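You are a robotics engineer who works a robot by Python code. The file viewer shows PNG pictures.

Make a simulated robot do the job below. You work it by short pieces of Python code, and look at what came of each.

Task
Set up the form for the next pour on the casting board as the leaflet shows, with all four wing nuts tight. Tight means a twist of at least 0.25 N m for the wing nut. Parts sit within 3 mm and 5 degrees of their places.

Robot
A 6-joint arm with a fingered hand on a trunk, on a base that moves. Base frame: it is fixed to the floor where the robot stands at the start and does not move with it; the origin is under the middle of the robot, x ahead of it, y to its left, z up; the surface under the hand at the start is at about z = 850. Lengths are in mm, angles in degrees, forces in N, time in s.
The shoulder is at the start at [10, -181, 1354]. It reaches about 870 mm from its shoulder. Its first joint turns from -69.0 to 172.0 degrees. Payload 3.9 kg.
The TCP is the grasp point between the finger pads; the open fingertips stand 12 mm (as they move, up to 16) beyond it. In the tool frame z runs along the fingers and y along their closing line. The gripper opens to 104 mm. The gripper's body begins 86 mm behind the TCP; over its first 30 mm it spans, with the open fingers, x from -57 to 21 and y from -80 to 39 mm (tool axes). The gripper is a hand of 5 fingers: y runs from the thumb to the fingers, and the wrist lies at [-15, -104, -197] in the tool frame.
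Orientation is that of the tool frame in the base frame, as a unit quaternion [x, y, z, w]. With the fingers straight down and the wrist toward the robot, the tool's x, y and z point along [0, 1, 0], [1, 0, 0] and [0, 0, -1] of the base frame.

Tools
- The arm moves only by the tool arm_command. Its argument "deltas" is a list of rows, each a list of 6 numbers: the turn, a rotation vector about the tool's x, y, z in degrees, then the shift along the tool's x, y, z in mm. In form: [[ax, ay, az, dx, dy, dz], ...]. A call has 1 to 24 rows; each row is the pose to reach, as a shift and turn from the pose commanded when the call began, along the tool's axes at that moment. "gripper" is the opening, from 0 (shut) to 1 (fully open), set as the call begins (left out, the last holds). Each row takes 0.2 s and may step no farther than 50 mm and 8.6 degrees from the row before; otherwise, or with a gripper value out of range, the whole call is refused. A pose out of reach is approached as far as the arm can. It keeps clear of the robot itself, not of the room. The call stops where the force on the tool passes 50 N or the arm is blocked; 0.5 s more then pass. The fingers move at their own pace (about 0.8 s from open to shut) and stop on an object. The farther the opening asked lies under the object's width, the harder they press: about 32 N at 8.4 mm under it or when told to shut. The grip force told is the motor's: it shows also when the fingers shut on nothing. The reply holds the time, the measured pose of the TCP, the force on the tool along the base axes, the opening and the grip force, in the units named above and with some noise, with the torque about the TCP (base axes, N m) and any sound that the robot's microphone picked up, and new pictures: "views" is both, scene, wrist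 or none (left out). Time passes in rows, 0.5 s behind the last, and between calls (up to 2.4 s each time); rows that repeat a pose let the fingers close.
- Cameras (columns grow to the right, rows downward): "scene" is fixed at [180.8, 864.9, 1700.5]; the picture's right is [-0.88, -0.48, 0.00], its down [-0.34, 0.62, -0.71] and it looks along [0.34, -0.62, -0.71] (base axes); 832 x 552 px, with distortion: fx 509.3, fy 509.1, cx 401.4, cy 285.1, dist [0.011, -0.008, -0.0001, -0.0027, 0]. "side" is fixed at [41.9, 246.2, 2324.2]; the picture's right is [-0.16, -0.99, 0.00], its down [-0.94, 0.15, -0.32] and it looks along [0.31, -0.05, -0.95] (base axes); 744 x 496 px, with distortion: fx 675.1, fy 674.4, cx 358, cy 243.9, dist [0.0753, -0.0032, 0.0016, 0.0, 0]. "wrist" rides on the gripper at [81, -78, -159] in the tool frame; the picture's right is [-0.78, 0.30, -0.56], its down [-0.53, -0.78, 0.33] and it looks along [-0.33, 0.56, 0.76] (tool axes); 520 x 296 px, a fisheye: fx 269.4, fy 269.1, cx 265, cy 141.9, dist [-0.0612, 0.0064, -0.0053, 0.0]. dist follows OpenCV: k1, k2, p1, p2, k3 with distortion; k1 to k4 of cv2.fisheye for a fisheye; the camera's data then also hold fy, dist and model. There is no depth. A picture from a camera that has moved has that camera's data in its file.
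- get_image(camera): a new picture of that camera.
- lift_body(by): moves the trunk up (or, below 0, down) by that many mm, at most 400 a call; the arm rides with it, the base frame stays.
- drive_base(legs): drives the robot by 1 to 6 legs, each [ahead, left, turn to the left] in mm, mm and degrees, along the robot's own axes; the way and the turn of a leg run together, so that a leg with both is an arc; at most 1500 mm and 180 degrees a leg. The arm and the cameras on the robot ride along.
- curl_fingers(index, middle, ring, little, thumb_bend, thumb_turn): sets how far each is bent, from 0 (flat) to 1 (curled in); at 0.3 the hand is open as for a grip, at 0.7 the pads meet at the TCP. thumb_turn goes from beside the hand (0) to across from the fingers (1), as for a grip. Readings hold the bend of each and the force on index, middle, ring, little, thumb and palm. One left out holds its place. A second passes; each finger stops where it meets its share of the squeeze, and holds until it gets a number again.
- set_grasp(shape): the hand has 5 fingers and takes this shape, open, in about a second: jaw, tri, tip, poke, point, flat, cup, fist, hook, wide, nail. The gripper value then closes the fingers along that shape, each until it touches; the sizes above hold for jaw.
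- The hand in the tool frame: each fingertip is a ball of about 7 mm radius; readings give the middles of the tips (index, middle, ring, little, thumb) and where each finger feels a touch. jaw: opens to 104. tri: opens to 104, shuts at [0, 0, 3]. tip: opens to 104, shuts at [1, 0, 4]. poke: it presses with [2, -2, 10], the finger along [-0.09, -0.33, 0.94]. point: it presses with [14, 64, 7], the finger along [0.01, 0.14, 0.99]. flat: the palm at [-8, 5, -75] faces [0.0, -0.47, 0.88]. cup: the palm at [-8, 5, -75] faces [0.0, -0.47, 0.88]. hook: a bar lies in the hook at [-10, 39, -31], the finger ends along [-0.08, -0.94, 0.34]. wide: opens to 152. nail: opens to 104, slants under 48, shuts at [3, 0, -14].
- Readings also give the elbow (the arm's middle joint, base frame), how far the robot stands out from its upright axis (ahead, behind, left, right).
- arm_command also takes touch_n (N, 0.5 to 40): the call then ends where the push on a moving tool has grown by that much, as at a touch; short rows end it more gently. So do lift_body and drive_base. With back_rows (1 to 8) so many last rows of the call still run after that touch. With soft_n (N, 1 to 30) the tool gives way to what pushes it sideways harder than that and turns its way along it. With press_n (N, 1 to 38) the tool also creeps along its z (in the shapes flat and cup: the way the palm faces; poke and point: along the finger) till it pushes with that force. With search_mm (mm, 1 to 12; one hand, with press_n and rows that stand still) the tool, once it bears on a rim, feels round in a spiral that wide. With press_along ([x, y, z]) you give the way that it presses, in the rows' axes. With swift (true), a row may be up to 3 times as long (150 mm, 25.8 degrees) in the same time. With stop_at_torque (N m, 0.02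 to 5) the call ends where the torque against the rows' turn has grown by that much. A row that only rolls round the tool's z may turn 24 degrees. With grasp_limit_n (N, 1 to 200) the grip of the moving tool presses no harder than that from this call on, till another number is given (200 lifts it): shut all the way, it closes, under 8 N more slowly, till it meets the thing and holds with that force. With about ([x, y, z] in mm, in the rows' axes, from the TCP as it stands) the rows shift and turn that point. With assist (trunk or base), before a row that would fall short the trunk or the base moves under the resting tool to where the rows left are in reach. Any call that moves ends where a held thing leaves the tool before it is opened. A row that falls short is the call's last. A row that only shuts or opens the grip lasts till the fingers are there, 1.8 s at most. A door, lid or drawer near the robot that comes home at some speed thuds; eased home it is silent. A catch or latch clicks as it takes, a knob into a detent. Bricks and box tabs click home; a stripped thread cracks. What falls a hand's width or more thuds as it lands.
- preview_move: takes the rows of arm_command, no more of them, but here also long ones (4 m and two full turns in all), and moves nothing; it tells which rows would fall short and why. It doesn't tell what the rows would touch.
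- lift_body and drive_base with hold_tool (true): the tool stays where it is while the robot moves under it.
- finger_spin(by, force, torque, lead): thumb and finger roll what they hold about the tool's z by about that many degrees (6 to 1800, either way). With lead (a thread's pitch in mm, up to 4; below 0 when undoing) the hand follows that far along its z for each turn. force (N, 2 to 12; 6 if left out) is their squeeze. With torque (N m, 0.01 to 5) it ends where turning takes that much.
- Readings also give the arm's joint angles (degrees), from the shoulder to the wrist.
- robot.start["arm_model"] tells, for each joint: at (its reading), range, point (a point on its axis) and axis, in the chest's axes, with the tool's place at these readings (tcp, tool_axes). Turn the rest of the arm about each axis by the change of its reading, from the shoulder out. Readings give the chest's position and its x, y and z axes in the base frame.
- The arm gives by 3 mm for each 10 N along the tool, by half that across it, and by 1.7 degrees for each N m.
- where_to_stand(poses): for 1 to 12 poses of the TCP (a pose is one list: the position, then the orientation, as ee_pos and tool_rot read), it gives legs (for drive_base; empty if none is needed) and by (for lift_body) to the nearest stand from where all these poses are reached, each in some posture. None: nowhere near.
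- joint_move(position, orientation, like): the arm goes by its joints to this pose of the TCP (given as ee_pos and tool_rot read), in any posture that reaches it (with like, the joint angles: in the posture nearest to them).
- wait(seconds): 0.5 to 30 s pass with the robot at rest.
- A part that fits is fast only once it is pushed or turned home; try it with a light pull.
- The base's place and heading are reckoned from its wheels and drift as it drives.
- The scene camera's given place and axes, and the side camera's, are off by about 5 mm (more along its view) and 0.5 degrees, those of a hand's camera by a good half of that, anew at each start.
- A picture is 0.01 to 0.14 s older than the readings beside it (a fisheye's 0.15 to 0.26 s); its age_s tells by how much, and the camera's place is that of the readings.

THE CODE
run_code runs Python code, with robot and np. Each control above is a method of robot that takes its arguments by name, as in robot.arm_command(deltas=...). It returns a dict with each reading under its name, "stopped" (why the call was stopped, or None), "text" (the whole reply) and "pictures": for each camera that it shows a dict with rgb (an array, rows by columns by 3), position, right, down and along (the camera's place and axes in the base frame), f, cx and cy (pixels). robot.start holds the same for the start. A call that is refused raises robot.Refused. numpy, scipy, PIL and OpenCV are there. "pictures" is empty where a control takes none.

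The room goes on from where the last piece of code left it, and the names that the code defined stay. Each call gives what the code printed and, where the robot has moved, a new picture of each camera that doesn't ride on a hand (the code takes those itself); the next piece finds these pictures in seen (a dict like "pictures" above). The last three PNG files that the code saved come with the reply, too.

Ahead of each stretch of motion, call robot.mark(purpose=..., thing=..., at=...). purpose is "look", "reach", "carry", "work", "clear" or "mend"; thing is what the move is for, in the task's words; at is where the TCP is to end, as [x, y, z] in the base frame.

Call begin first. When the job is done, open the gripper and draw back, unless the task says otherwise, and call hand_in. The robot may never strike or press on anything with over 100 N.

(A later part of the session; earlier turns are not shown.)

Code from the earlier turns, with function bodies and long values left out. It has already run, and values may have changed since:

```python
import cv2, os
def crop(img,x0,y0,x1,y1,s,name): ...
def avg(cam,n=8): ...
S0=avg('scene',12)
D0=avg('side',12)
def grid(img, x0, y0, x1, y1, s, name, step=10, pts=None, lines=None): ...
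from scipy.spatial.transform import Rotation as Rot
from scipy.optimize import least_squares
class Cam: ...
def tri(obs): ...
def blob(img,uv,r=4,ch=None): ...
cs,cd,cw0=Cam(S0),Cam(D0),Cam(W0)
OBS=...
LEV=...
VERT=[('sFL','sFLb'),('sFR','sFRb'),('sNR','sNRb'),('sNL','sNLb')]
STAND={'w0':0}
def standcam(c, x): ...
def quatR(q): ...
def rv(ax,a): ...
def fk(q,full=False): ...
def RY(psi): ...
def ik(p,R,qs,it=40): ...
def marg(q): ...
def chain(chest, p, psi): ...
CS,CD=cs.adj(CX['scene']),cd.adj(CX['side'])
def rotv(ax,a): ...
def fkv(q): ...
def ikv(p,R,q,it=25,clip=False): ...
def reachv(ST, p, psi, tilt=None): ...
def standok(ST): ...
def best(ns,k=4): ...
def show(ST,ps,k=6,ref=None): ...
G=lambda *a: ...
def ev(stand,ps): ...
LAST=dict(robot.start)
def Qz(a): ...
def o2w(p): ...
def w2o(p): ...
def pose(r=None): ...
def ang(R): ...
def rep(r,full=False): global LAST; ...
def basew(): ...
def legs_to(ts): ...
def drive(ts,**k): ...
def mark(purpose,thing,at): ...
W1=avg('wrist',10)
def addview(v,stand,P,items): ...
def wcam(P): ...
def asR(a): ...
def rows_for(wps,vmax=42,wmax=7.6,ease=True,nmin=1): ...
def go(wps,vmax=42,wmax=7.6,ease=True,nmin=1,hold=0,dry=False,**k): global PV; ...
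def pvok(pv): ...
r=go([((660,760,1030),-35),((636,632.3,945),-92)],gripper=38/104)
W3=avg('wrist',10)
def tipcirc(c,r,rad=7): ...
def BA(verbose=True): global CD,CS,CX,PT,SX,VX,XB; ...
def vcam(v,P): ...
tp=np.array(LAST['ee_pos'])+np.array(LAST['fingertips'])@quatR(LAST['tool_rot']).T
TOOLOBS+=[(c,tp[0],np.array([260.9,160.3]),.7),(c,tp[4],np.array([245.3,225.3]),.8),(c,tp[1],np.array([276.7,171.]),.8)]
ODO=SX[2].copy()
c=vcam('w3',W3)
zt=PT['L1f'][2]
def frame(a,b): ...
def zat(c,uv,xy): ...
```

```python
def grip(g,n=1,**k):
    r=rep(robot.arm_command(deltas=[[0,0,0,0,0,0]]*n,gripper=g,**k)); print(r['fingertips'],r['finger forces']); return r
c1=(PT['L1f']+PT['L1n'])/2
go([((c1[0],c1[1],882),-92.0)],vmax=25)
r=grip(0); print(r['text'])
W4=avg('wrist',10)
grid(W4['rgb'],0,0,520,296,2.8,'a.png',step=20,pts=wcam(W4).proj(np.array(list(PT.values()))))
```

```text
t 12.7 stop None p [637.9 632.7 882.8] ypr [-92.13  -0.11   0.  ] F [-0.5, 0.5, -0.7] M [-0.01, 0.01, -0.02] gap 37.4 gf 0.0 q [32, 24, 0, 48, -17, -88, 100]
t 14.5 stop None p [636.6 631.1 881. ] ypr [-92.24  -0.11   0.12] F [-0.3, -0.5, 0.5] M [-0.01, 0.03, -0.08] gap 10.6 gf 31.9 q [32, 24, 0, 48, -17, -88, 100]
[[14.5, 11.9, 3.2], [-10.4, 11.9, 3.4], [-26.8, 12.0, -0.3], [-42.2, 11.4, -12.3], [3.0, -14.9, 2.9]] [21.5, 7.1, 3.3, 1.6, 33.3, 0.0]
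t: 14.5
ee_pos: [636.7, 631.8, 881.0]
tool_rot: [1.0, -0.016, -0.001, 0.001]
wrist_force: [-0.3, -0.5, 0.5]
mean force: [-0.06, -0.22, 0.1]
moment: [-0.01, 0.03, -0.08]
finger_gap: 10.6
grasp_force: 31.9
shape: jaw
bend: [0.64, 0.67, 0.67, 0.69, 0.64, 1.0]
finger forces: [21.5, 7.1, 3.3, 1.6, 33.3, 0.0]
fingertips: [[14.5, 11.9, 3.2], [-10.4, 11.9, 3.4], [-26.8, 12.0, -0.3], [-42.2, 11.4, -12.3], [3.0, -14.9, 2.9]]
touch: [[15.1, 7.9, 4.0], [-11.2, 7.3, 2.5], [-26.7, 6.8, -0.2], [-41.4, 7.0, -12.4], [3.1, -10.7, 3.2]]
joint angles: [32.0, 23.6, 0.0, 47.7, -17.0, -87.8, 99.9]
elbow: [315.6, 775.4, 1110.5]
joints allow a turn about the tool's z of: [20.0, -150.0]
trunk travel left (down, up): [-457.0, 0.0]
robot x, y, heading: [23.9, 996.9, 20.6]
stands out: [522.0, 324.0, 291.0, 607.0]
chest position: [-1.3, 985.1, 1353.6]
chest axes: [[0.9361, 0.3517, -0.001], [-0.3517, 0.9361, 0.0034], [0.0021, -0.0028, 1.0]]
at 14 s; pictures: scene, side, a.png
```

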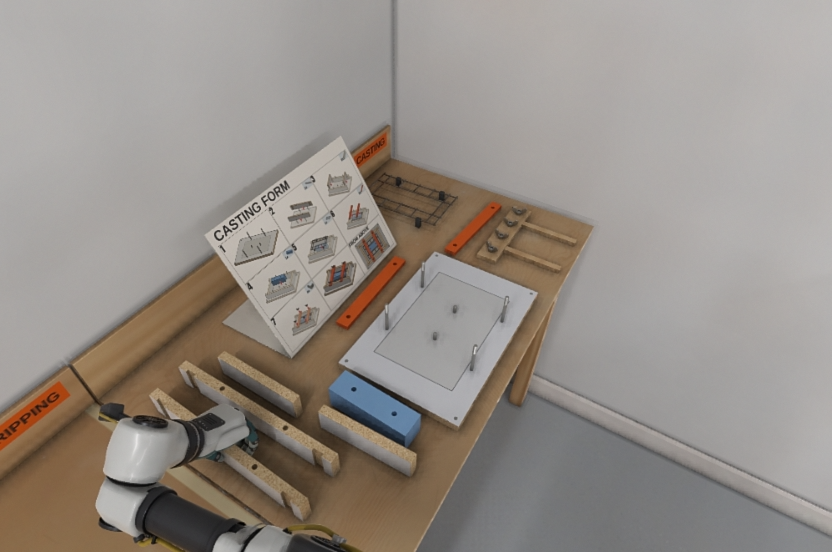

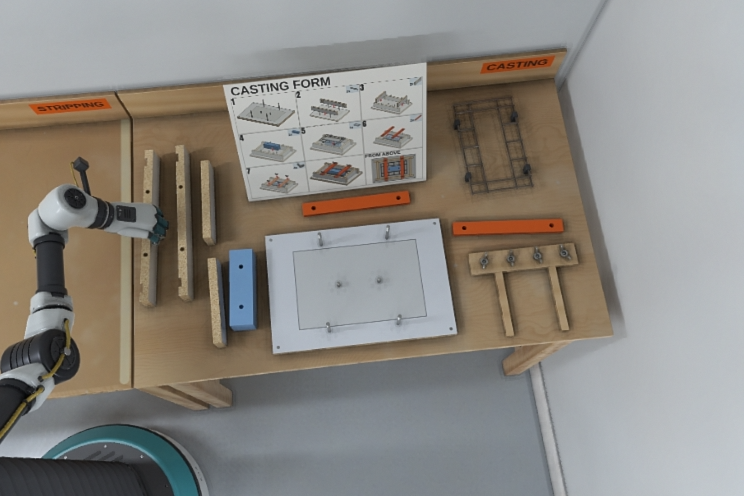

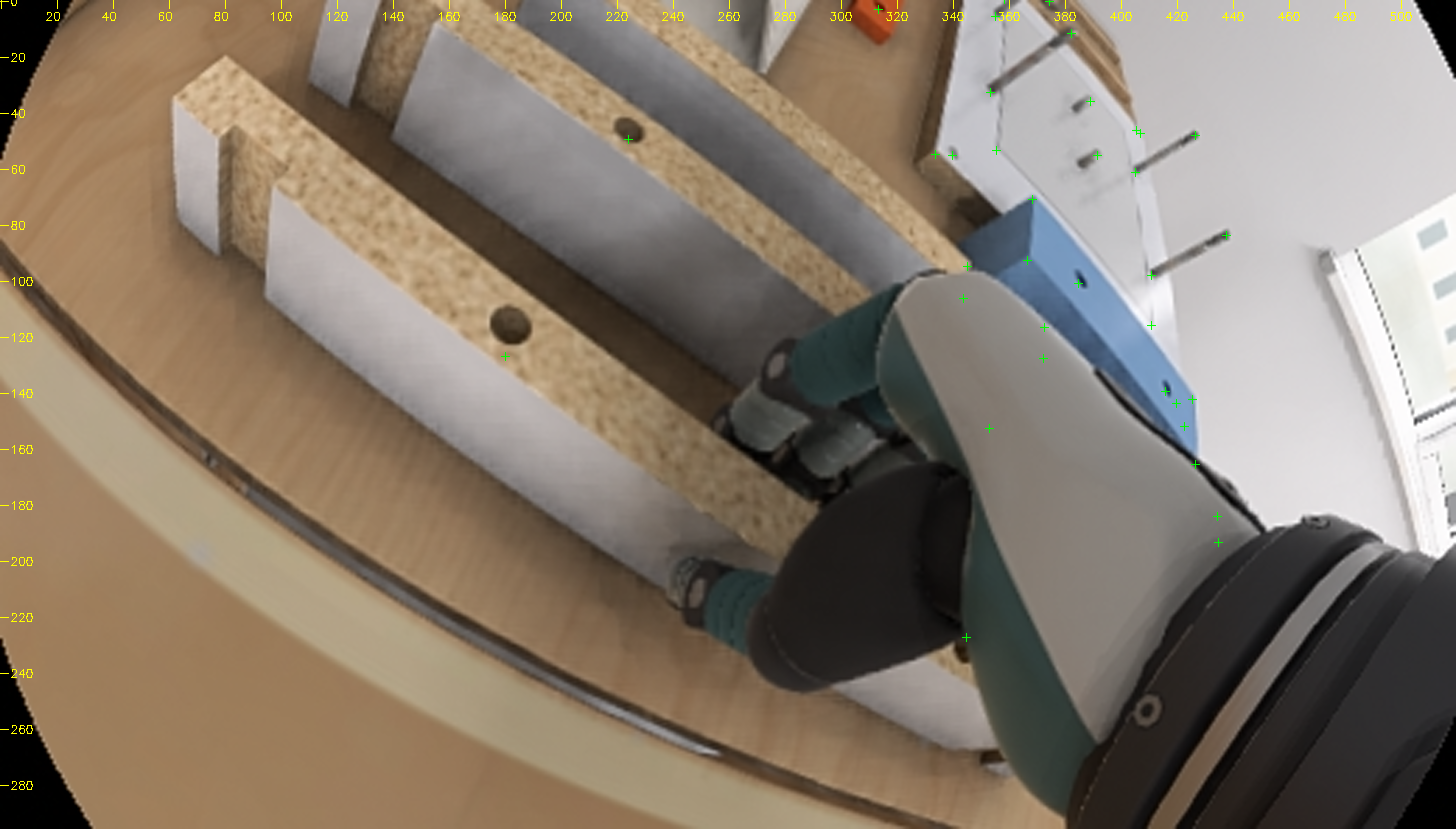

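```python
def show(ST,ps,k=6,ref=None):
    ST=ST[standok(ST)]; ms=[];qs=[]
    for p,psi in ps:
        m,q=reachv(ST,p,psi); m[q[:,5]>0]=-99; m=np.minimum(m,np.minimum(85-q[:,1],-q[:,5]-15)); ms.append(m);qs.append(q)
    m=np.min(ms,0); sc=m.copy()
    if ref is not None: sc=np.minimum(m,ref[1])-(np.hypot(ST[:,0]-ref[0][0],ST[:,1]-ref[0][1])+4*np.abs(ST[:,2]-ref[0][2])+2*np.abs(ST[:,3]-ref[0][3]))/100
    for j in np.argsort(-sc)[:k]: print(ST[j],int(m[j]),[q[j].round(0).astype(int).tolist() for q in qs])
print('far+L2+'); show(G(range(-50,61,20),range(350,651,25),range(5,41,5),[0]),[((532,180,900),0),((532,180,995),0),((638,555,882),87),((638,555,985),87)],4)
print('near+..'); show(G(range(-250,1,25),range(300,701,50),range(0,41,5),[0]),[((333,191,900),0),((333,191,995),0)],4,((0,500,20,0),22))
print('E1+EL'); show(G(range(-50,61,20),range(250,601,25),range(15,56,5),[0,-50]),[((677,498,884),87),((677,498,960),87),((440,335,900),90),((440,335,965),90)],4)
print('EL..C'); show(G(range(-250,1,25),range(200,601,50),range(15,56,5),[0]),[((440,335,900),90),((440,335,965),90),((439,500,884),90),((425,36,900),90),((425,36,965),90),((457,441,884),86),((457,441,980),86),((432,186,900),0),((432,186,980),0)],4)
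```

```text
far+L2+
[ 50. 400.  20.   0.] 14 [[-15, 30, 0, 115, 9, -66, 36], [-16, 47, 0, 129, 19, -76, 49], [48, -7, 0, 41, 29, -72, -67], [46, -8, 0, 62, 27, -90, -58]]
[ 50. 425.  15.   0.] 12 [[-10, 27, 0, 112, 11, -66, 27], [-8, 40, 0, 125, 20, -79, 36], [51, -9, 0, 35, 29, -71, -71], [48, -11, 0, 59, 26, -90, -61]]
[ 50. 425.  20.   0.] 11 [[-19, 37, 0, 115, 12, -61, 40], [-32, 73, 0, 128, 21, -58, 73], [44, -5, 0, 47, 30, -76, -67], [44, -6, 0, 66, 29, -92, -58]]
[ 30. 425.  20.   0.] 10 [[-14, 36, 0, 111, 13, -62, 37], [-19, 58, 0, 125, 24, -68, 54], [52, -4, 0, 32, 33, -70, -72], [49, -5, 0, 58, 30, -89, -60]]
near+..
[-125.  500.    5.    0.] 22 [[-5, 26, 0, 109, 18, -66, 14], [-2, 36, 0, 121, 25, -79, 23]]
[-150.  500.   10.    0.] 24 [[-7, 33, 0, 107, 20, -62, 22], [-7, 47, 0, 120, 29, -72, 33]]
[-100.  550.    0.    0.] 24 [[-4, 30, 0, 107, 25, -64, 9], [-3, 41, 0, 119, 32, -74, 20]]
[-125.  550.    5.    0.] 26 [[-7, 36, 0, 105, 26, -60, 16], [-8, 52, 0, 118, 35, -66, 29]]
E1+EL
[ 30. 475.  20. -50.] 15 [[52, 7, 0, 43, 40, -83, -73], [52, 8, 0, 57, 40, -95, -64], [-10, 49, 0, 122, 76, -75, -47], [-10, 66, 0, 128, 87, -66, -38]]
[ 30. 450.  20. -50.] 14 [[54, 5, 0, 39, 38, -81, -73], [53, 5, 0, 55, 38, -93, -64], [-6, 41, 0, 123, 70, -83, -45], [-4, 53, 0, 129, 80, -79, -36]]
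[ 30. 400.  30.   0.] 13 [[49, 10, 0, 38, 42, -74, -71], [46, 12, 0, 58, 41, -86, -60], [-16, 41, 0, 122, 64, -70, -42], [-19, 58, 0, 130, 71, -62, -30]]
[ 50. 425.  25.   0.] 12 [[45, 7, 0, 46, 40, -77, -70], [44, 8, 0, 62, 39, -89, -61], [-15, 38, 0, 123, 64, -75, -46], [-16, 53, 0, 131, 72, -69, -35]]
EL..C
[-175.  350.   30.    0.] 22 [[30, 24, 0, 69, 55, -86, -66], [31, 27, 0, 79, 58, -93, -58], [45, 5, 0, 46, 37, -75, -67], [24, 53, 0, 45, 84, -88, -97], [16, 62, 0, 61, 95, -88, -86], [42, 11, 0, 51, 42, -77, -66], [41, 12, 0, 69, 42, -90, -55], [0, 32, 0, 97, 11, -65, 37], [1, 40, 0, 108, 18, -76, 42]]
[-150.  350.   25.    0.] 18 [[30, 17, 0, 72, 50, -89, -67], [31, 19, 0, 82, 52, -96, -59], [43, -2, 0, 50, 33, -77, -67], [22, 50, 0, 55, 82, -89, -92], [18, 58, 0, 67, 91, -90, -82], [40, 5, 0, 55, 37, -79, -65], [41, 5, 0, 72, 37, -93, -55], [2, 24, 0, 99, 6, -68, 31], [5, 30, 0, 110, 12, -81, 33]]
[-125.  400.   25.    0.] 18 [[22, 25, 0, 82, 58, -89, -64], [23, 28, 0, 91, 62, -95, -56], [32, 2, 0, 68, 36, -85, -64], [17, 56, 0, 53, 89, -89, -97], [10, 65, 0, 65, 101, -87, -88], [30, 10, 0, 71, 42, -84, -62], [33, 11, 0, 85, 43, -97, -52], [-8, 35, 0, 104, 13, -64, 38], [-9, 48, 0, 116, 22, -72, 46]]
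[-150.  300.   30.    0.] 17 [[28, 18, 0, 75, 49, -87, -61], [29, 20, 0, 84, 51, -94, -54], [45, -1, 0, 47, 32, -73, -64], [7, 56, 0, 69, 93, -79, -82], [2, 67, 0, 79, 103, -76, -76], [40, 5, 0, 55, 36, -76, -61], [41, 6, 0, 71, 35, -90, -52], [1, 22, 0, 101, 2, -70, 36], [4, 28, 0, 112, 7, -84, 37]]
at 14 s; pictures: none, as the robot has not moved
```

```python
mark('carry','long panel',(532,180,900))
p,_=pose()
r=go([((p[0],p[1],925),-92),((p[0]-8,p[1]+8,965),-84),((570,700,998),-42),((515,765,1003),2)]); print(r['fingertips'],r['finger forces'])
W5=avg('wrist',6)
grid(W5['rgb'],0,0,520,296,2.8,'a.png',step=20)
```

```text
t 18.0 stop None p [ 510.5  765.5 1004.8] ypr [2.67 0.4  0.25] F [0.0, 0.6, -2.4] M [0.0, 0.0, 0.0] gap 10.7 gf 32.4 q [-32, 76, 0, 129, 22, -57, 73]
[[5.2, 15.5, 4.2], [-11.4, 13.0, 2.9], [-27.7, 11.2, 0.1], [-43.9, 10.0, -13.3], [2.1, -12.8, 1.9]] [19.0, 8.1, 3.5, 0.9, 31.3, 0.1]
at 18 s; pictures: scene, side, a.png
```

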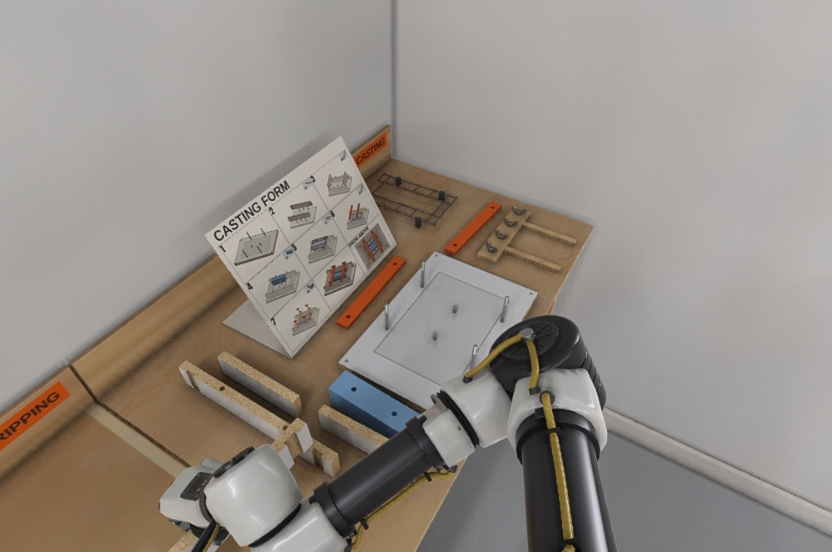

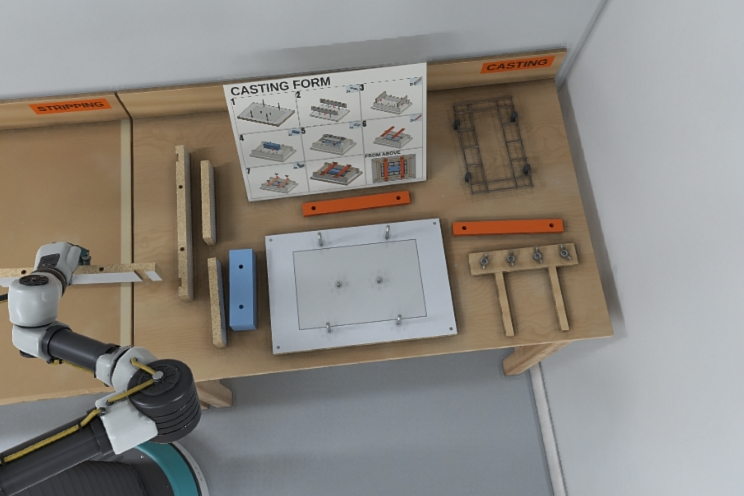

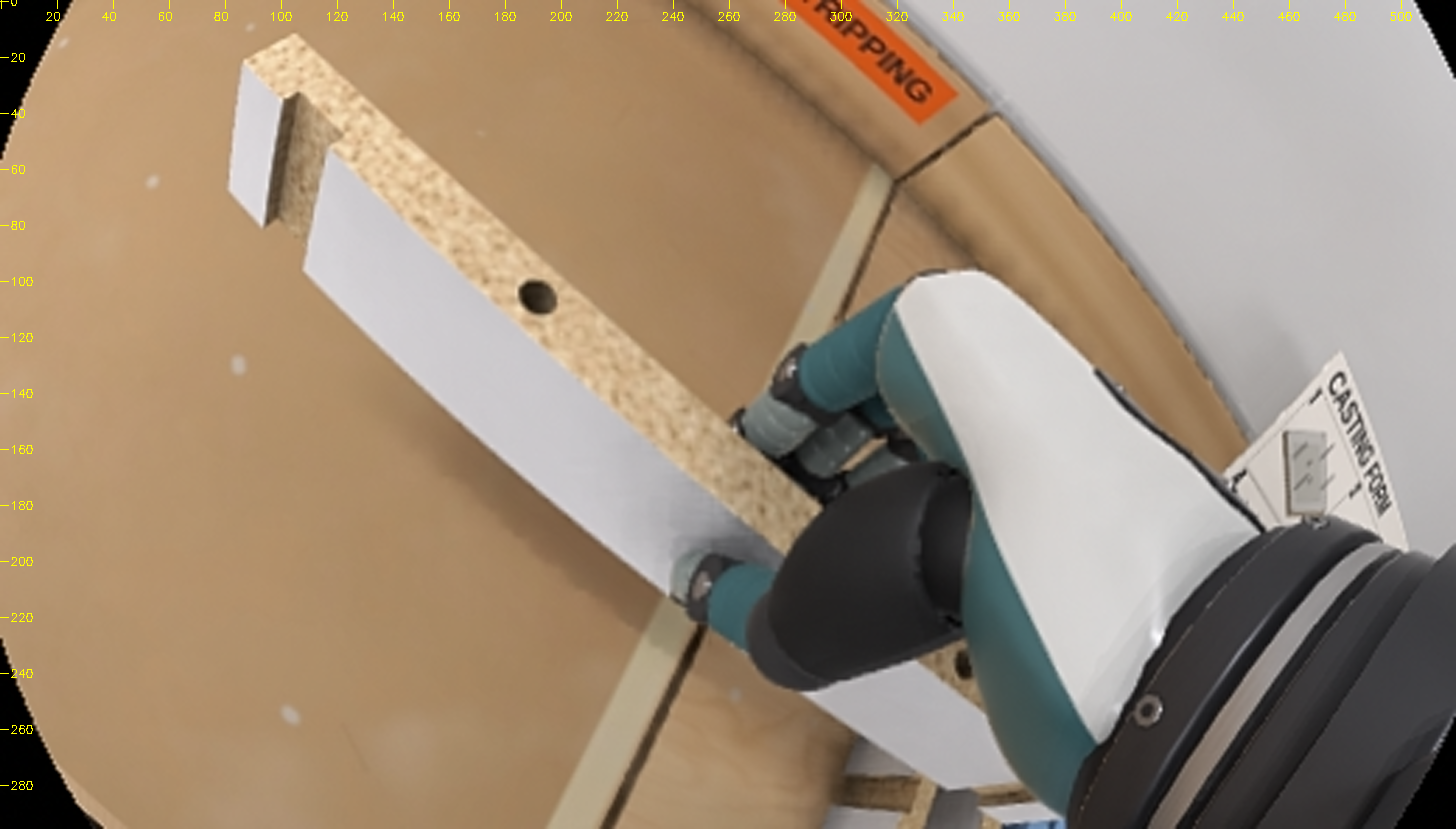

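```python
from scipy.ndimage import map_coordinates,gaussian_filter
# part frame of long panel: origin top middle, x along, y = groove side, z up
def Tmake(R,p): T=np.eye(4);T[:3,:3]=R;T[:3,3]=p;return T
def Tap(T,X): return np.array(X,float)@T[:3,:3].T+T[:3,3]
def Tadj(T,x): return T@Tmake(Rot.from_rotvec(np.radians(x[:3])).as_matrix(),x[3:6])
def edgepts(cam,img,A,B,rng,mask=None,step=3.,pol=0,thr=4):
    g=gaussian_filter(img.astype(float),(.6,.6,0)); n=max(2,int(np.linalg.norm(cam.proj(A)-cam.proj(B))/step)); ts=(np.arange(n)+.5)/n; out=[]
    X=A+np.outer(ts,B-A); U=cam.proj(X); U2=cam.proj(X+(B-A)*1e-3); tg=U2-U; tg/=np.linalg.norm(tg,axis=1)[:,None]; nr=np.c_[-tg[:,1],tg[:,0]]; s=np.arange(-rng-1,rng+1.01,.25)
    H,W=img.shape[:2]
    for t,u,nn,tt in zip(ts,U,nr,tg):
        if not(3<u[0]<W-4 and 3<u[1]<H-4): continue
        if mask is not None and mask[int(round(u[1])),int(round(u[0]))]: continue
        pr=np.mean([[map_coordinates(g[...,c],[u[1]+s*nn[1]+k*tt[1],u[0]+s*nn[0]+k*tt[0]],order=1) for c in range(3)] for k in(-1,0,1)],0)
        d=pr[:,4:]-pr[:,:-4]; lum=d.mean(0); m=np.sqrt(lum**2+3*((d-lum)**2).mean(0)); ss=s[2:-2]; i=np.argmax(m)
        if m[i]<thr or i in(0,len(m)-1): continue
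        a=slice(max(0,i-4),i+5); w=np.clip(m[a]-.5*m[i],0,None); out.append((t,u+nn*(w@ss[a])/w.sum(),nn))
    return out
def fitpart(T,views,rngs=(4,2.5,1.5),prior=None,verbose=True):
    # views: list of dict(cam,img,segs,mask,pts=[(Xpart,uv,sig)])
    for rng in rngs:
        E=[]
        for v in views:
            X=[];U=[];N=[]
            for A,B in v.get('segs',[]):
                A=np.array(A,float);B=np.array(B,float)
                for t,u,nn in edgepts(v['cam'],v['img'],Tap(T,A),Tap(T,B),rng,v.get('mask')): X.append(A+t*(B-A));U.append(u);N.append(nn)
            E.append((np.array(X),np.array(U),np.array(N)))
        def f(x):
            TT=Tadj(T,x); r=[x/(prior if prior is not None else 50)]
            for v,(X,U,N) in zip(views,E):
                if len(X): r.append(((v['cam'].proj(Tap(TT,X))-U)*N).sum(1)/.4)
                for Xp,uv,sg in v.get('pts',[]): r.append((v['cam'].proj(Tap(TT,Xp))-uv)/sg)
            return np.concatenate(r)
        s=least_squares(f,np.zeros(6),loss='cauchy',f_scale=1.5); T=Tadj(T,s.x)
    if verbose: print('fit n',len(s.fun),'med',np.median(np.abs(s.fun)).round(2),'sd',np.sqrt(np.diag(np.linalg.inv(s.jac.T@s.jac))))
    return T
def segl(cam,T,segs): return [cam.proj(Tap(T,np.linspace(a,b,12))) for a,b in segs]
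def handmask(extra=()):
    m=np.zeros((296,520),np.uint8)
    cv2.fillPoly(m,[np.array([(255,145),(280,118),(325,92),(355,92),(450,183),(520,183),(520,296),(376,296),(344,252),(336,238),(288,251),(262,238),(234,222),(235,196),(256,192),(275,196),(286,180),(255,160)],np.int32)],1)
    for e in extra: cv2.fillPoly(m,[np.array(e,np.int32)],1)
    Y,X=np.mgrid[:296,:520]; m[np.hypot(X-265,Y-142)>274]=1
    return m
def LPsegs(s,H=50):
    # s=+1: groove face toward the camera ; s=-1: plain face toward the camera. camera end is x=e
    S=[]
    if s>0:
        for a,b in[(-139,139),(161,179),(-179,-161)]: S+=[((a,9,0),(b,9,0)),((a,9,-H),(b,9,-H))]
        S+=[((-179,-9,0),(179,-9,0))]
        for x in(140.2,160.2,180,-140.2,-180): S+=[((x,9,-2),(x,9,-H+2))]
        S+=[((180,-8,0),(180,8,0))]
    else:
        S+=[((-179,-9,0),(179,-9,0)),((-179,-9,-H),(179,-9,-H)),((-139,9,0),(139,9,0)),((-179,9,0),(-161,9,0)),((-180,-9,-2),(-180,-9,-H+2)),((-180,-8,0),(-180,8,0))]
    return S
def pnp(cam,T,pts):
    s=least_squares(lambda x:np.r_[np.concatenate([cam.proj(Tap(Tadj(T,x),X))-uv for X,uv in pts]),x/200],np.zeros(6)); return Tadj(T,s.x),s.fun[:-6]
def Ttool(): p,R=pose(); return Tmake(R,p)
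c=wcam(W5); Tt=Ttool()
G0=Tmake(np.diag([1.,-1,-1]),[0,0,-19])
for H in (48,50,52,55):
    pts=[((180,9,0),(86.5,21.5)),((180,-9,0),(105,11.5)),((75,0,0),blob(W5['rgb'],(191.5,105.5),10)),((180,9,-H),(81.3,67)),((160.2,9,-H),(93.8,80.5)),((140.2,9,-H),(108,96)),((140.2,9,0),(117.2,52.5)),((-75,0,0),(345,236.5))]
    T,e=pnp(c,Tt@G0,pts); T=fitpart(T,[dict(cam=c,img=W5['rgb'],segs=LPsegs(1,H),mask=handmask(),pts=[(pts[2][0],pts[2][1],.15)])])
    Gp=np.linalg.inv(Tt)@T; print(H,np.abs(e).mean(),Gp[:3,3],np.degrees(Rot.from_matrix(Gp[:3,:3]@G0[:3,:3].T).as_rotvec()))
    if H==50: T50=T
grid(W5['rgb'],60,0,400,296,4,'a.png',step=20,lines=segl(c,T50,LPsegs(1)))
```

```text
fit n 257 med 0.36 sd [0.1  0.12 0.08 0.3  0.19 0.25]
48 0.8529995722140056 [ -5.15  -1.21 -27.  ] [ 6.3  -1.01 10.65]
fit n 259 med 0.34 sd [0.09 0.11 0.08 0.32 0.14 0.2 ]
50 0.6094575981537043 [ -3.64  -0.85 -27.11] [ 5.22 -1.73 10.98]
fit n 260 med 0.34 sd [0.1  0.13 0.08 0.27 0.25 0.36]
52 0.38707239848739583 [ -2.41  -0.36 -26.87] [ 4.28 -2.15 11.13]
fit n 268 med 0.26 sd [0.1  0.13 0.08 0.25 0.26 0.38]
55 0.43995412418901125 [ -1.47   3.29 -21.22] [ 3.53 -1.02 10.46]
at 18 s; pictures: a.png
```

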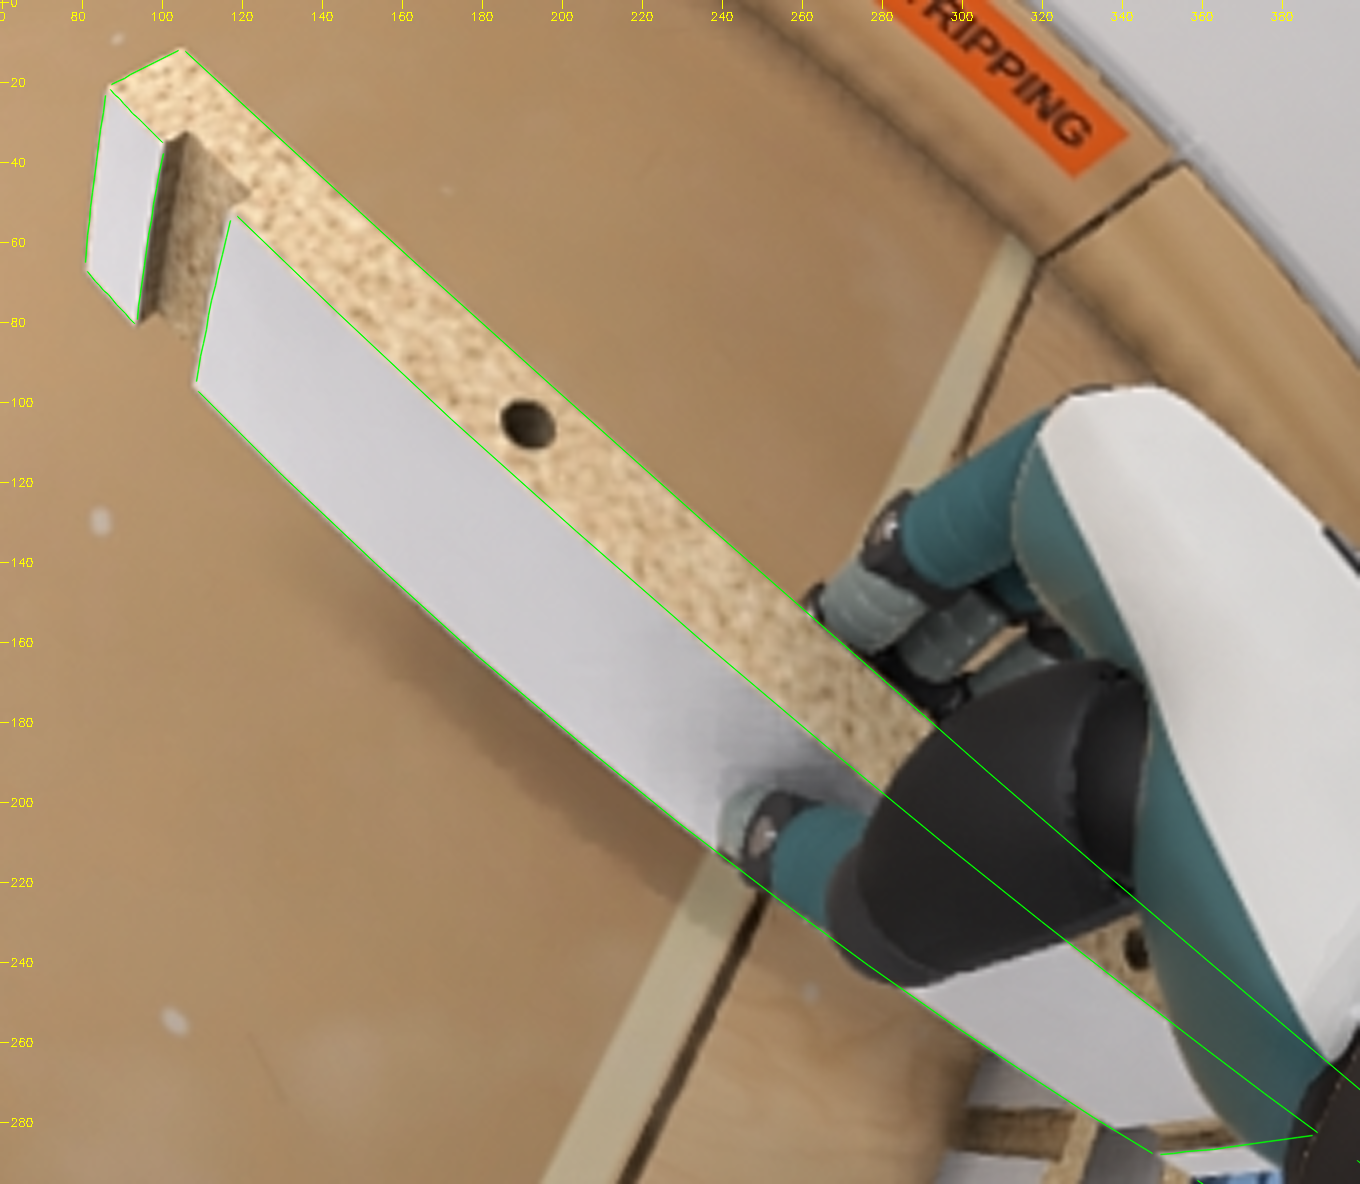

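```python
r=drive([(-25,790,20),(-25,590,19),(42,425,19)]); print(r['fingertips'])
W6=avg('wrist',10); S6=avg('scene',4); D6=avg('side',4)
grid(W6['rgb'],0,0,520,296,2.8,'a.png',step=20,pts=wcam(W6).proj(np.array(list(PT.values()))))
```

```text
t 24.2 stop None p [ 525.9  179.7 1004.1] ypr [1.7  0.56 0.25] F [-0.3, -0.7, -3.5] M [0.0, 0.0, 0.01] gap 10.3 gf 32.0 q [-32, 75, 0, 129, 22, -58, 73]
legs [[-120.7, -180.0, -0.2], [-66.8, -188.5, -1.0], [9.6, -177.8, 0.0]] base [ 48.75 424.35  19.69]
[[0.5, 14.4, 4.0], [-11.3, 12.8, 4.1], [-28.3, 10.9, 0.6], [-41.7, 8.2, -13.1], [-1.0, -14.3, 2.8]]
at 24 s; pictures: scene, side, a.png
```

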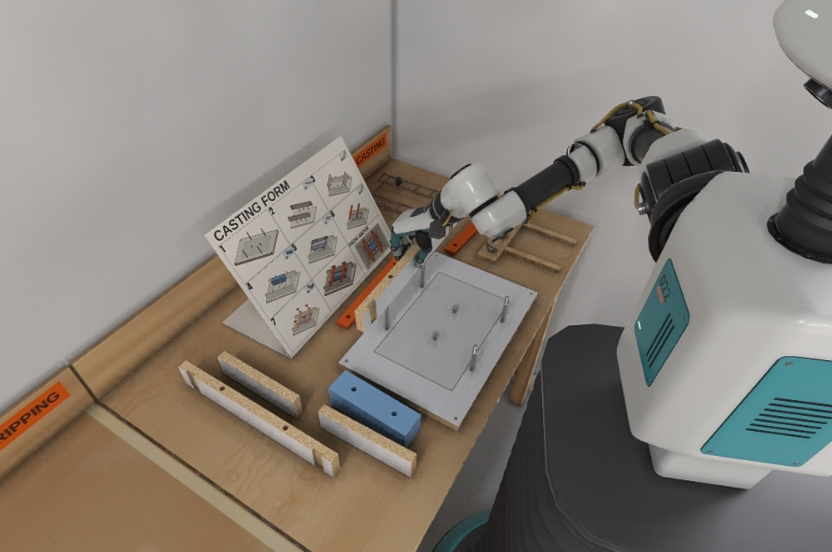

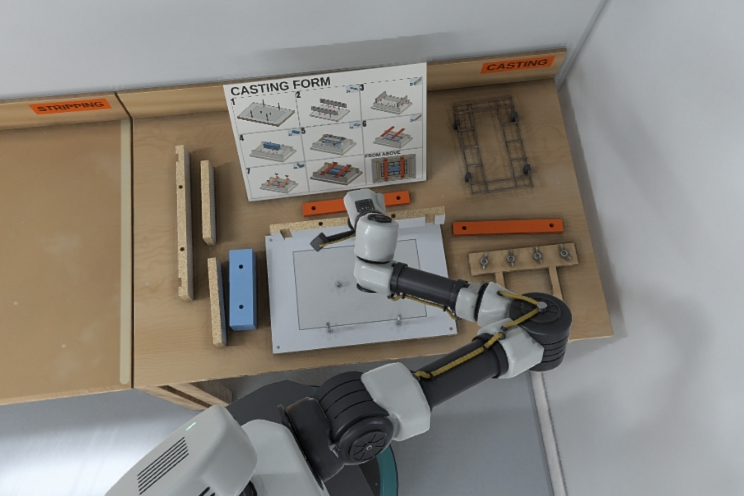

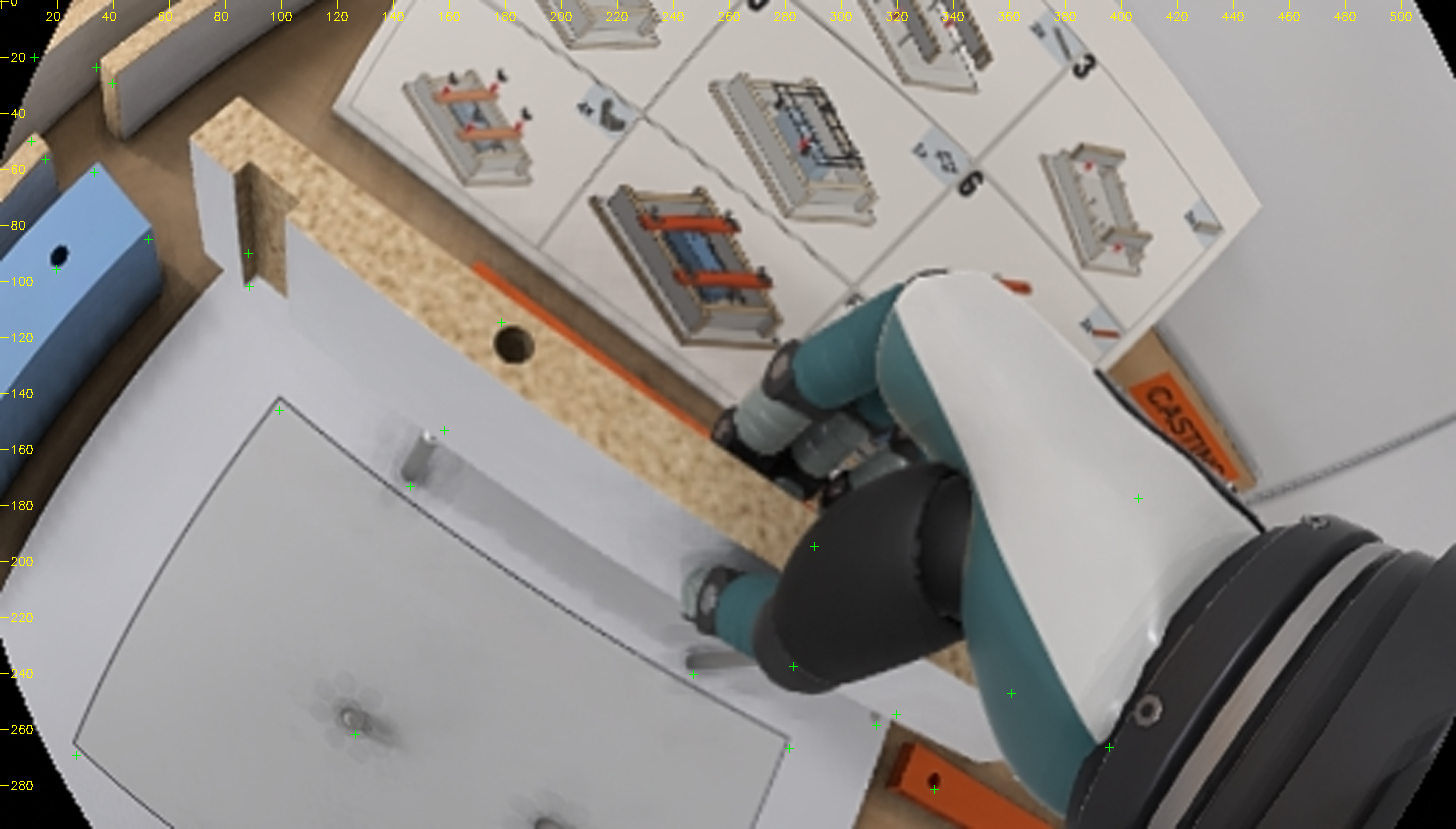

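```python
for i in range(3):
    r=rep(robot.wait(seconds=0.5)); print(r['fingertips'],r['finger forces'],r.get('touch'))
    w=robot.get_image(camera='wrist')['pictures']['wrist']; print(blob(w['rgb'],(183,122),10))
```

```text
t 24.7 stop None p [ 525.9  180.7 1005.2] ypr [1.86 0.32 0.17] F [-0.2, -1.0, -2.2] M [-0.01, 0.02, 0.0] gap 9.6 gf 31.8 q [-32, 75, 0, 129, 22, -58, 72]
[[8.4, 14.0, 4.2], [-11.3, 12.8, 4.1], [-26.6, 11.2, 1.4], [-42.4, 10.4, -12.0], [2.1, -14.9, 2.6]] [20.4, 5.7, 3.5, 0.8, 30.1, 0.1] [[8.9, 10.8, 3.9], [-11.0, 7.9, 3.1], [-26.8, 6.6, -0.2], [-40.8, 5.3, -13.2], [2.0, -8.9, 3.6]]
[185.44 111.54]
t 25.2 stop None p [ 525.8  180.6 1005.1] ypr [1.86 0.32 0.17] F [0.9, -0.1, -2.0] M [0.0, 0.02, 0.0] gap 9.6 gf 32.1 q [-32, 75, 0, 129, 22, -58, 72]
[[2.7, 15.1, 4.3], [-11.3, 12.8, 4.1], [-27.9, 8.2, 0.4], [-41.9, 8.8, -13.2], [1.3, -13.0, 3.1]] [18.9, 6.1, 2.0, 0.1, 26.8, 0.0] [[2.7, 10.8, 3.7], [-10.1, 7.7, 2.3], [-27.1, 4.3, -0.4], None, [1.0, -9.2, 3.5]]
[191.94 106.46]
t 25.7 stop None p [ 525.9  180.5 1005.1] ypr [1.86 0.32 0.17] F [0.0, 0.0, -2.5] M [0.02, -0.01, 0.01] gap 9.4 gf 32.6 q [-32, 75, 0, 129, 22, -58, 72]
[[7.2, 14.6, 4.1], [-11.3, 12.8, 4.1], [-28.5, 11.8, 0.6], [-41.9, 8.8, -13.2], [1.5, -14.7, 2.8]] [20.4, 6.1, 3.9, 1.6, 31.8, 0.0] [[8.6, 10.1, 4.4], [-10.9, 8.1, 3.7], [-27.1, 5.5, -0.8], [-41.7, 3.8, -13.0], [1.8, -9.3, 2.6]]
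[188.16 109.86]
at 26 s; pictures: scene, side
```

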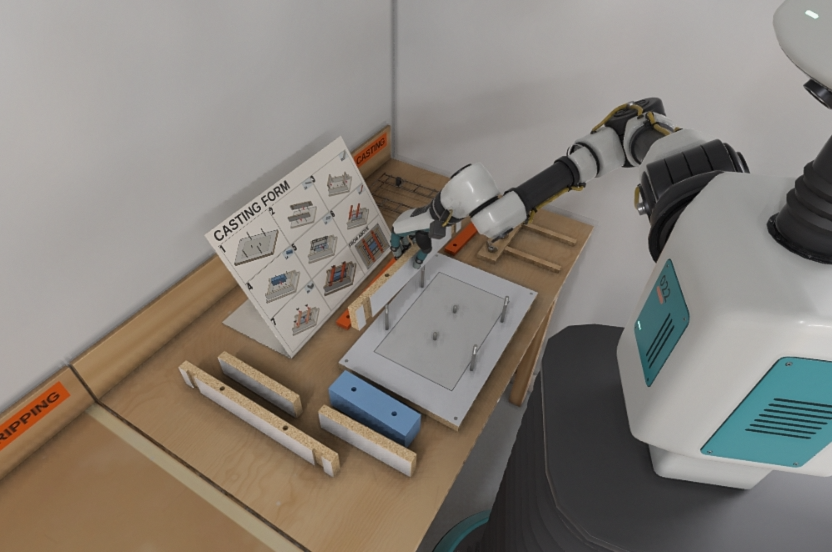

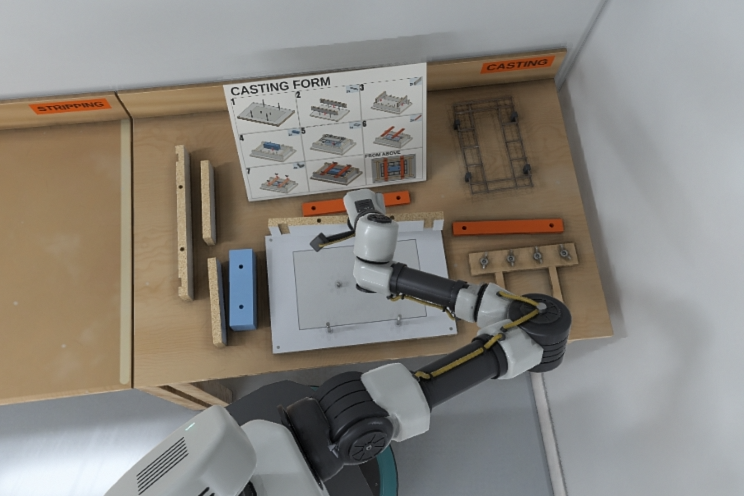

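```python
def watch(n=3,uv=(187,110),rad=10):
    for i in range(n):
        r=robot.wait(seconds=0.5); global LAST; LAST=r
        w=robot.get_image(camera='wrist')['pictures']['wrist']; uv=blob(w['rgb'],uv,rad); print(r['t'],uv,r['fingertips'],r['finger forces'],r['finger_gap'])
r=grip(0,2,grasp_limit_n=14)
watch(3)
```

```text
t 26.8 stop None p [ 525.9  180.5 1005.1] ypr [1.86 0.32 0.17] F [0.5, -0.8, -1.8] M [0.0, 0.03, 0.01] gap 12.5 gf 14.5 q [-32, 75, 0, 129, 22, -58, 72]
[[6.0, 13.7, 3.6], [-11.3, 12.8, 4.1], [-28.1, 11.5, -0.2], [-42.1, 9.8, -12.0], [-1.4, -15.2, 3.1]] [8.4, 2.0, 1.7, 0.9, 13.1, 0.0]
27.3 [182.24 121.77] [[6.0, 13.7, 3.6], [-11.3, 12.8, 4.1], [-27.0, 12.2, -0.3], [-42.1, 9.8, -12.0], [-1.4, -15.2, 3.1]] [7.7, 1.6, 1.3, 1.3, 11.8, 0.1] 12.0
27.8 [182.42 121.8 ] [[6.0, 13.7, 3.6], [-11.3, 12.8, 4.1], [-28.5, 11.8, 0.2], [-41.7, 11.3, -11.4], [-1.4, -15.2, 3.1]] [8.0, 1.6, 1.0, 1.2, 11.6, 0.0] 11.8
28.3 [183.34 119.31] [[5.0, 14.8, 4.0], [-11.3, 12.8, 4.1], [-28.5, 11.8, 0.2], [-42.4, 9.6, -12.6], [-1.4, -15.2, 3.1]] [8.0, 1.5, 1.0, 1.0, 11.5, 0.0] 12.3
at 28 s; pictures: scene, side
```

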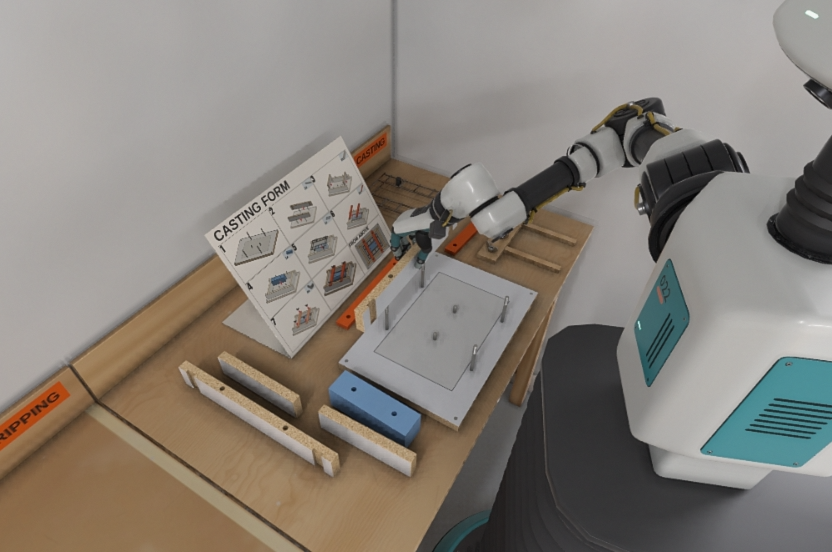

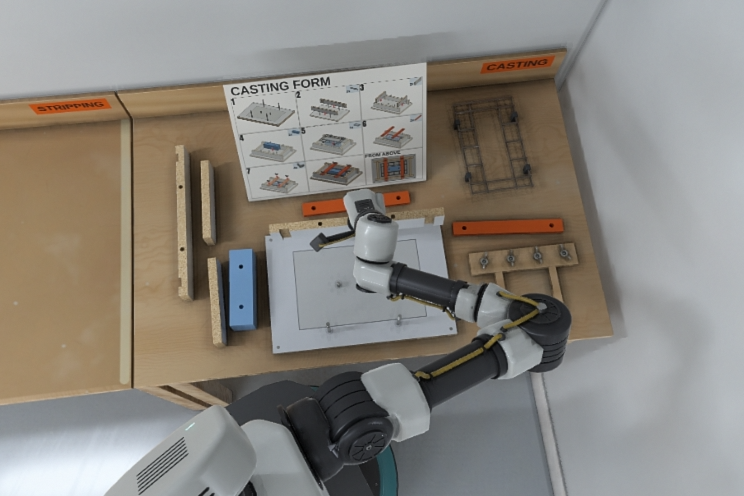

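```python
watch(7,(183,120)); print(LAST['text'])
```

```text
28.8 [183.4  119.31] [[5.0, 14.8, 4.0], [-11.3, 12.8, 4.1], [-28.5, 11.8, 0.2], [-42.4, 9.6, -12.6], [-1.4, -15.2, 3.1]] [8.0, 1.4, 1.0, 1.0, 11.6, 0.0] 12.3
29.3 [183.22 118.66] [[6.3, 14.7, 3.7], [-11.3, 12.8, 4.1], [-28.5, 11.8, 0.2], [-43.8, 10.3, -13.4], [0.4, -14.4, 3.2]] [8.4, 1.6, 1.0, 0.5, 11.4, 0.0] 11.9
29.8 [183.62 118.04] [[6.3, 14.7, 3.7], [-11.3, 12.8, 4.1], [-28.5, 11.8, 0.2], [-41.5, 10.1, -13.3], [0.4, -14.4, 3.2]] [8.5, 1.4, 0.7, 0.7, 11.3, 0.0] 11.2
30.3 [183.85 117.71] [[6.3, 14.7, 3.7], [-11.3, 12.8, 4.1], [-28.5, 11.8, 0.2], [-41.5, 10.1, -13.3], [0.4, -14.4, 3.2]] [8.4, 1.4, 0.7, 0.7, 11.3, 0.1] 11.2
30.8 [183.85 117.71] [[6.3, 14.7, 3.7], [-11.3, 12.8, 4.1], [-28.5, 11.8, 0.2], [-41.5, 10.1, -13.3], [0.4, -14.4, 3.2]] [8.4, 1.3, 0.7, 0.7, 11.4, 0.0] 11.2
31.4 [183.85 117.71] [[6.3, 14.7, 3.7], [-11.3, 12.8, 4.1], [-28.5, 11.8, 0.2], [-41.5, 10.1, -13.3], [0.4, -14.4, 3.2]] [8.4, 1.4, 0.7, 0.7, 11.3, 0.0] 11.2
31.9 [183.86 117.7 ] [[6.3, 14.7, 3.7], [-11.3, 12.8, 4.1], [-28.5, 11.8, 0.2], [-41.8, 9.7, -13.3], [0.4, -14.4, 3.2]] [8.4, 1.3, 0.6, 1.1, 11.3, 0.0] 11.3
t: 31.9
ee_pos: [529.2, 180.5, 1005.1]
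tool_rot: [0.693, 0.721, 0.001, -0.003]
wrist_force: [0.3, -0.9, -2.8]
mean force: [-0.06, -0.11, -2.14]
moment: [-0.01, 0.03, 0.0]
finger_gap: 11.3
grasp_force: 14.1
shape: jaw
bend: [0.65, 0.65, 0.67, 0.7, 0.65, 1.0]
finger forces: [8.4, 1.3, 0.6, 1.1, 11.3, 0.0]
fingertips: [[6.3, 14.7, 3.7], [-11.3, 12.8, 4.1], [-28.5, 11.8, 0.2], [-41.8, 9.7, -13.3], [0.4, -14.4, 3.2]]
touch: [[6.9, 10.2, 4.3], [-11.3, 7.8, 4.1], [-27.3, 6.2, -0.3], [-41.7, 4.5, -13.0], [-0.6, -9.7, 3.1]]
joint angles: [-31.7, 74.9, 0.0, 129.2, 22.2, -58.0, 72.3]
elbow: [208.9, -55.7, 1265.8]
trunk travel left (down, up): [-458.0, 0.0]
robot x, y, heading: [50.3, 420.9, 20.1]
stands out: [421.0, 313.0, 284.0, 583.0]
chest position: [18.7, 405.2, 1354.5]
chest axes: [[0.9399, 0.3414, 0.0001], [-0.3414, 0.9399, 0.004], [0.0013, -0.0038, 1.0]]
at 32 s; pictures: scene, side
```

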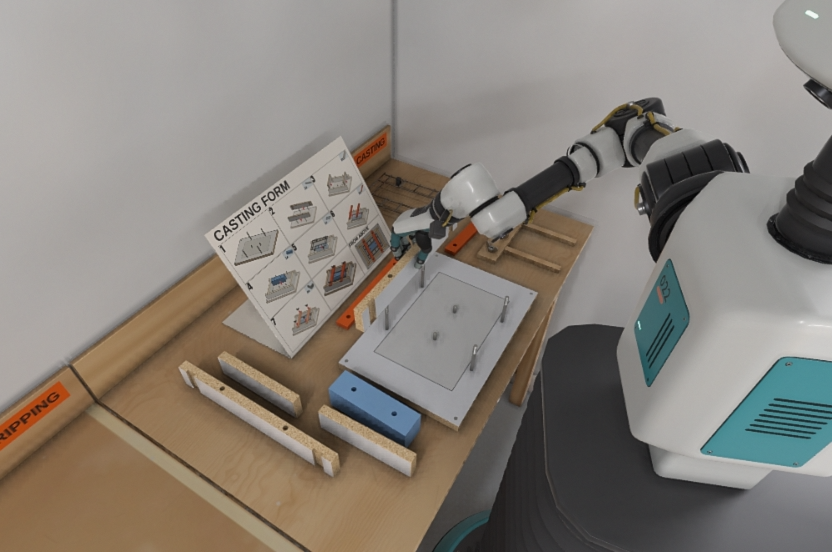

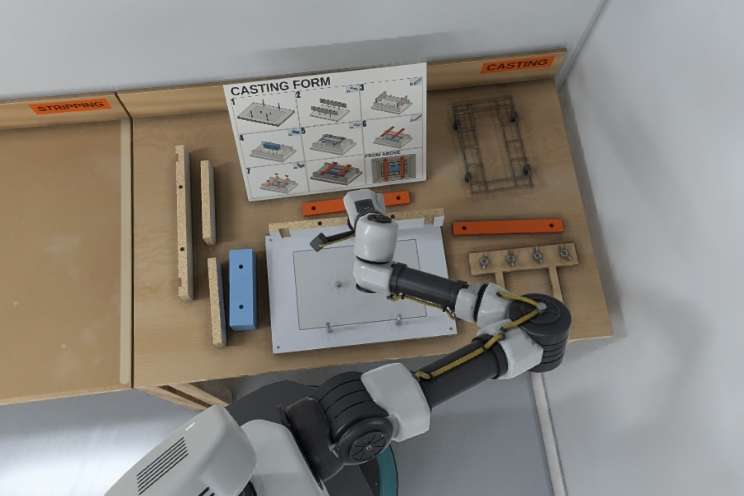

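```python
W7=avg('wrist',10); S7=avg('scene',6); D7=avg('side',6)
grid(W7['rgb'],0,20,230,296,5,'a.png')
grid(W7['rgb'],220,190,390,296,7,'b.png')
# panel height from the static panel in start pictures
o,Rm=frame('L2f','L2n'); TL2=Tmake(Rm.T,o)
for nm,cam,img,sg in [('scene',CS,S0['rgb'],9),('w3',vcam('w3',W3),W3['rgb'],9),('w1',vcam('w1',W1),W1['rgb'],-9),('side',CD,D0['rgb'],-9)]:
    for z0,yy in [(0,sg),(0,-sg),(-53,sg)]:
        A,B=np.array([20,yy,z0]),np.array([135,yy,z0]); e=edgepts(cam,img,Tap(TL2,A),Tap(TL2,B),2.5 if nm!='w3' else 4); zs=[]
        ax=2 if z0 else 1
        for t,u,nn in e:
            X=A+t*(B-A); u0=cam.proj(Tap(TL2,X)); u1=cam.proj(Tap(TL2,X+np.eye(3)[ax])); zs.append(X[ax]+((u-u0)@nn)/((u1-u0)@nn))
        print(nm,z0,yy,len(zs),np.median(zs).round(2) if zs else None)
```

```text
scene 0 9 15 8.16
scene 0 -9 17 -9.93
scene -53 9 17 -53.85
w3 0 9 37 8.74
w3 0 -9 37 -9.88
w3 -53 9 33 -54.44
w1 0 -9 16 -9.52
w1 0 9 16 9.52
w1 -53 -9 15 -65.31
side 0 -9 15 -9.21
side 0 9 15 9.81
side -53 -9 14 -52.45
at 32 s; pictures: a.png, b.png
```

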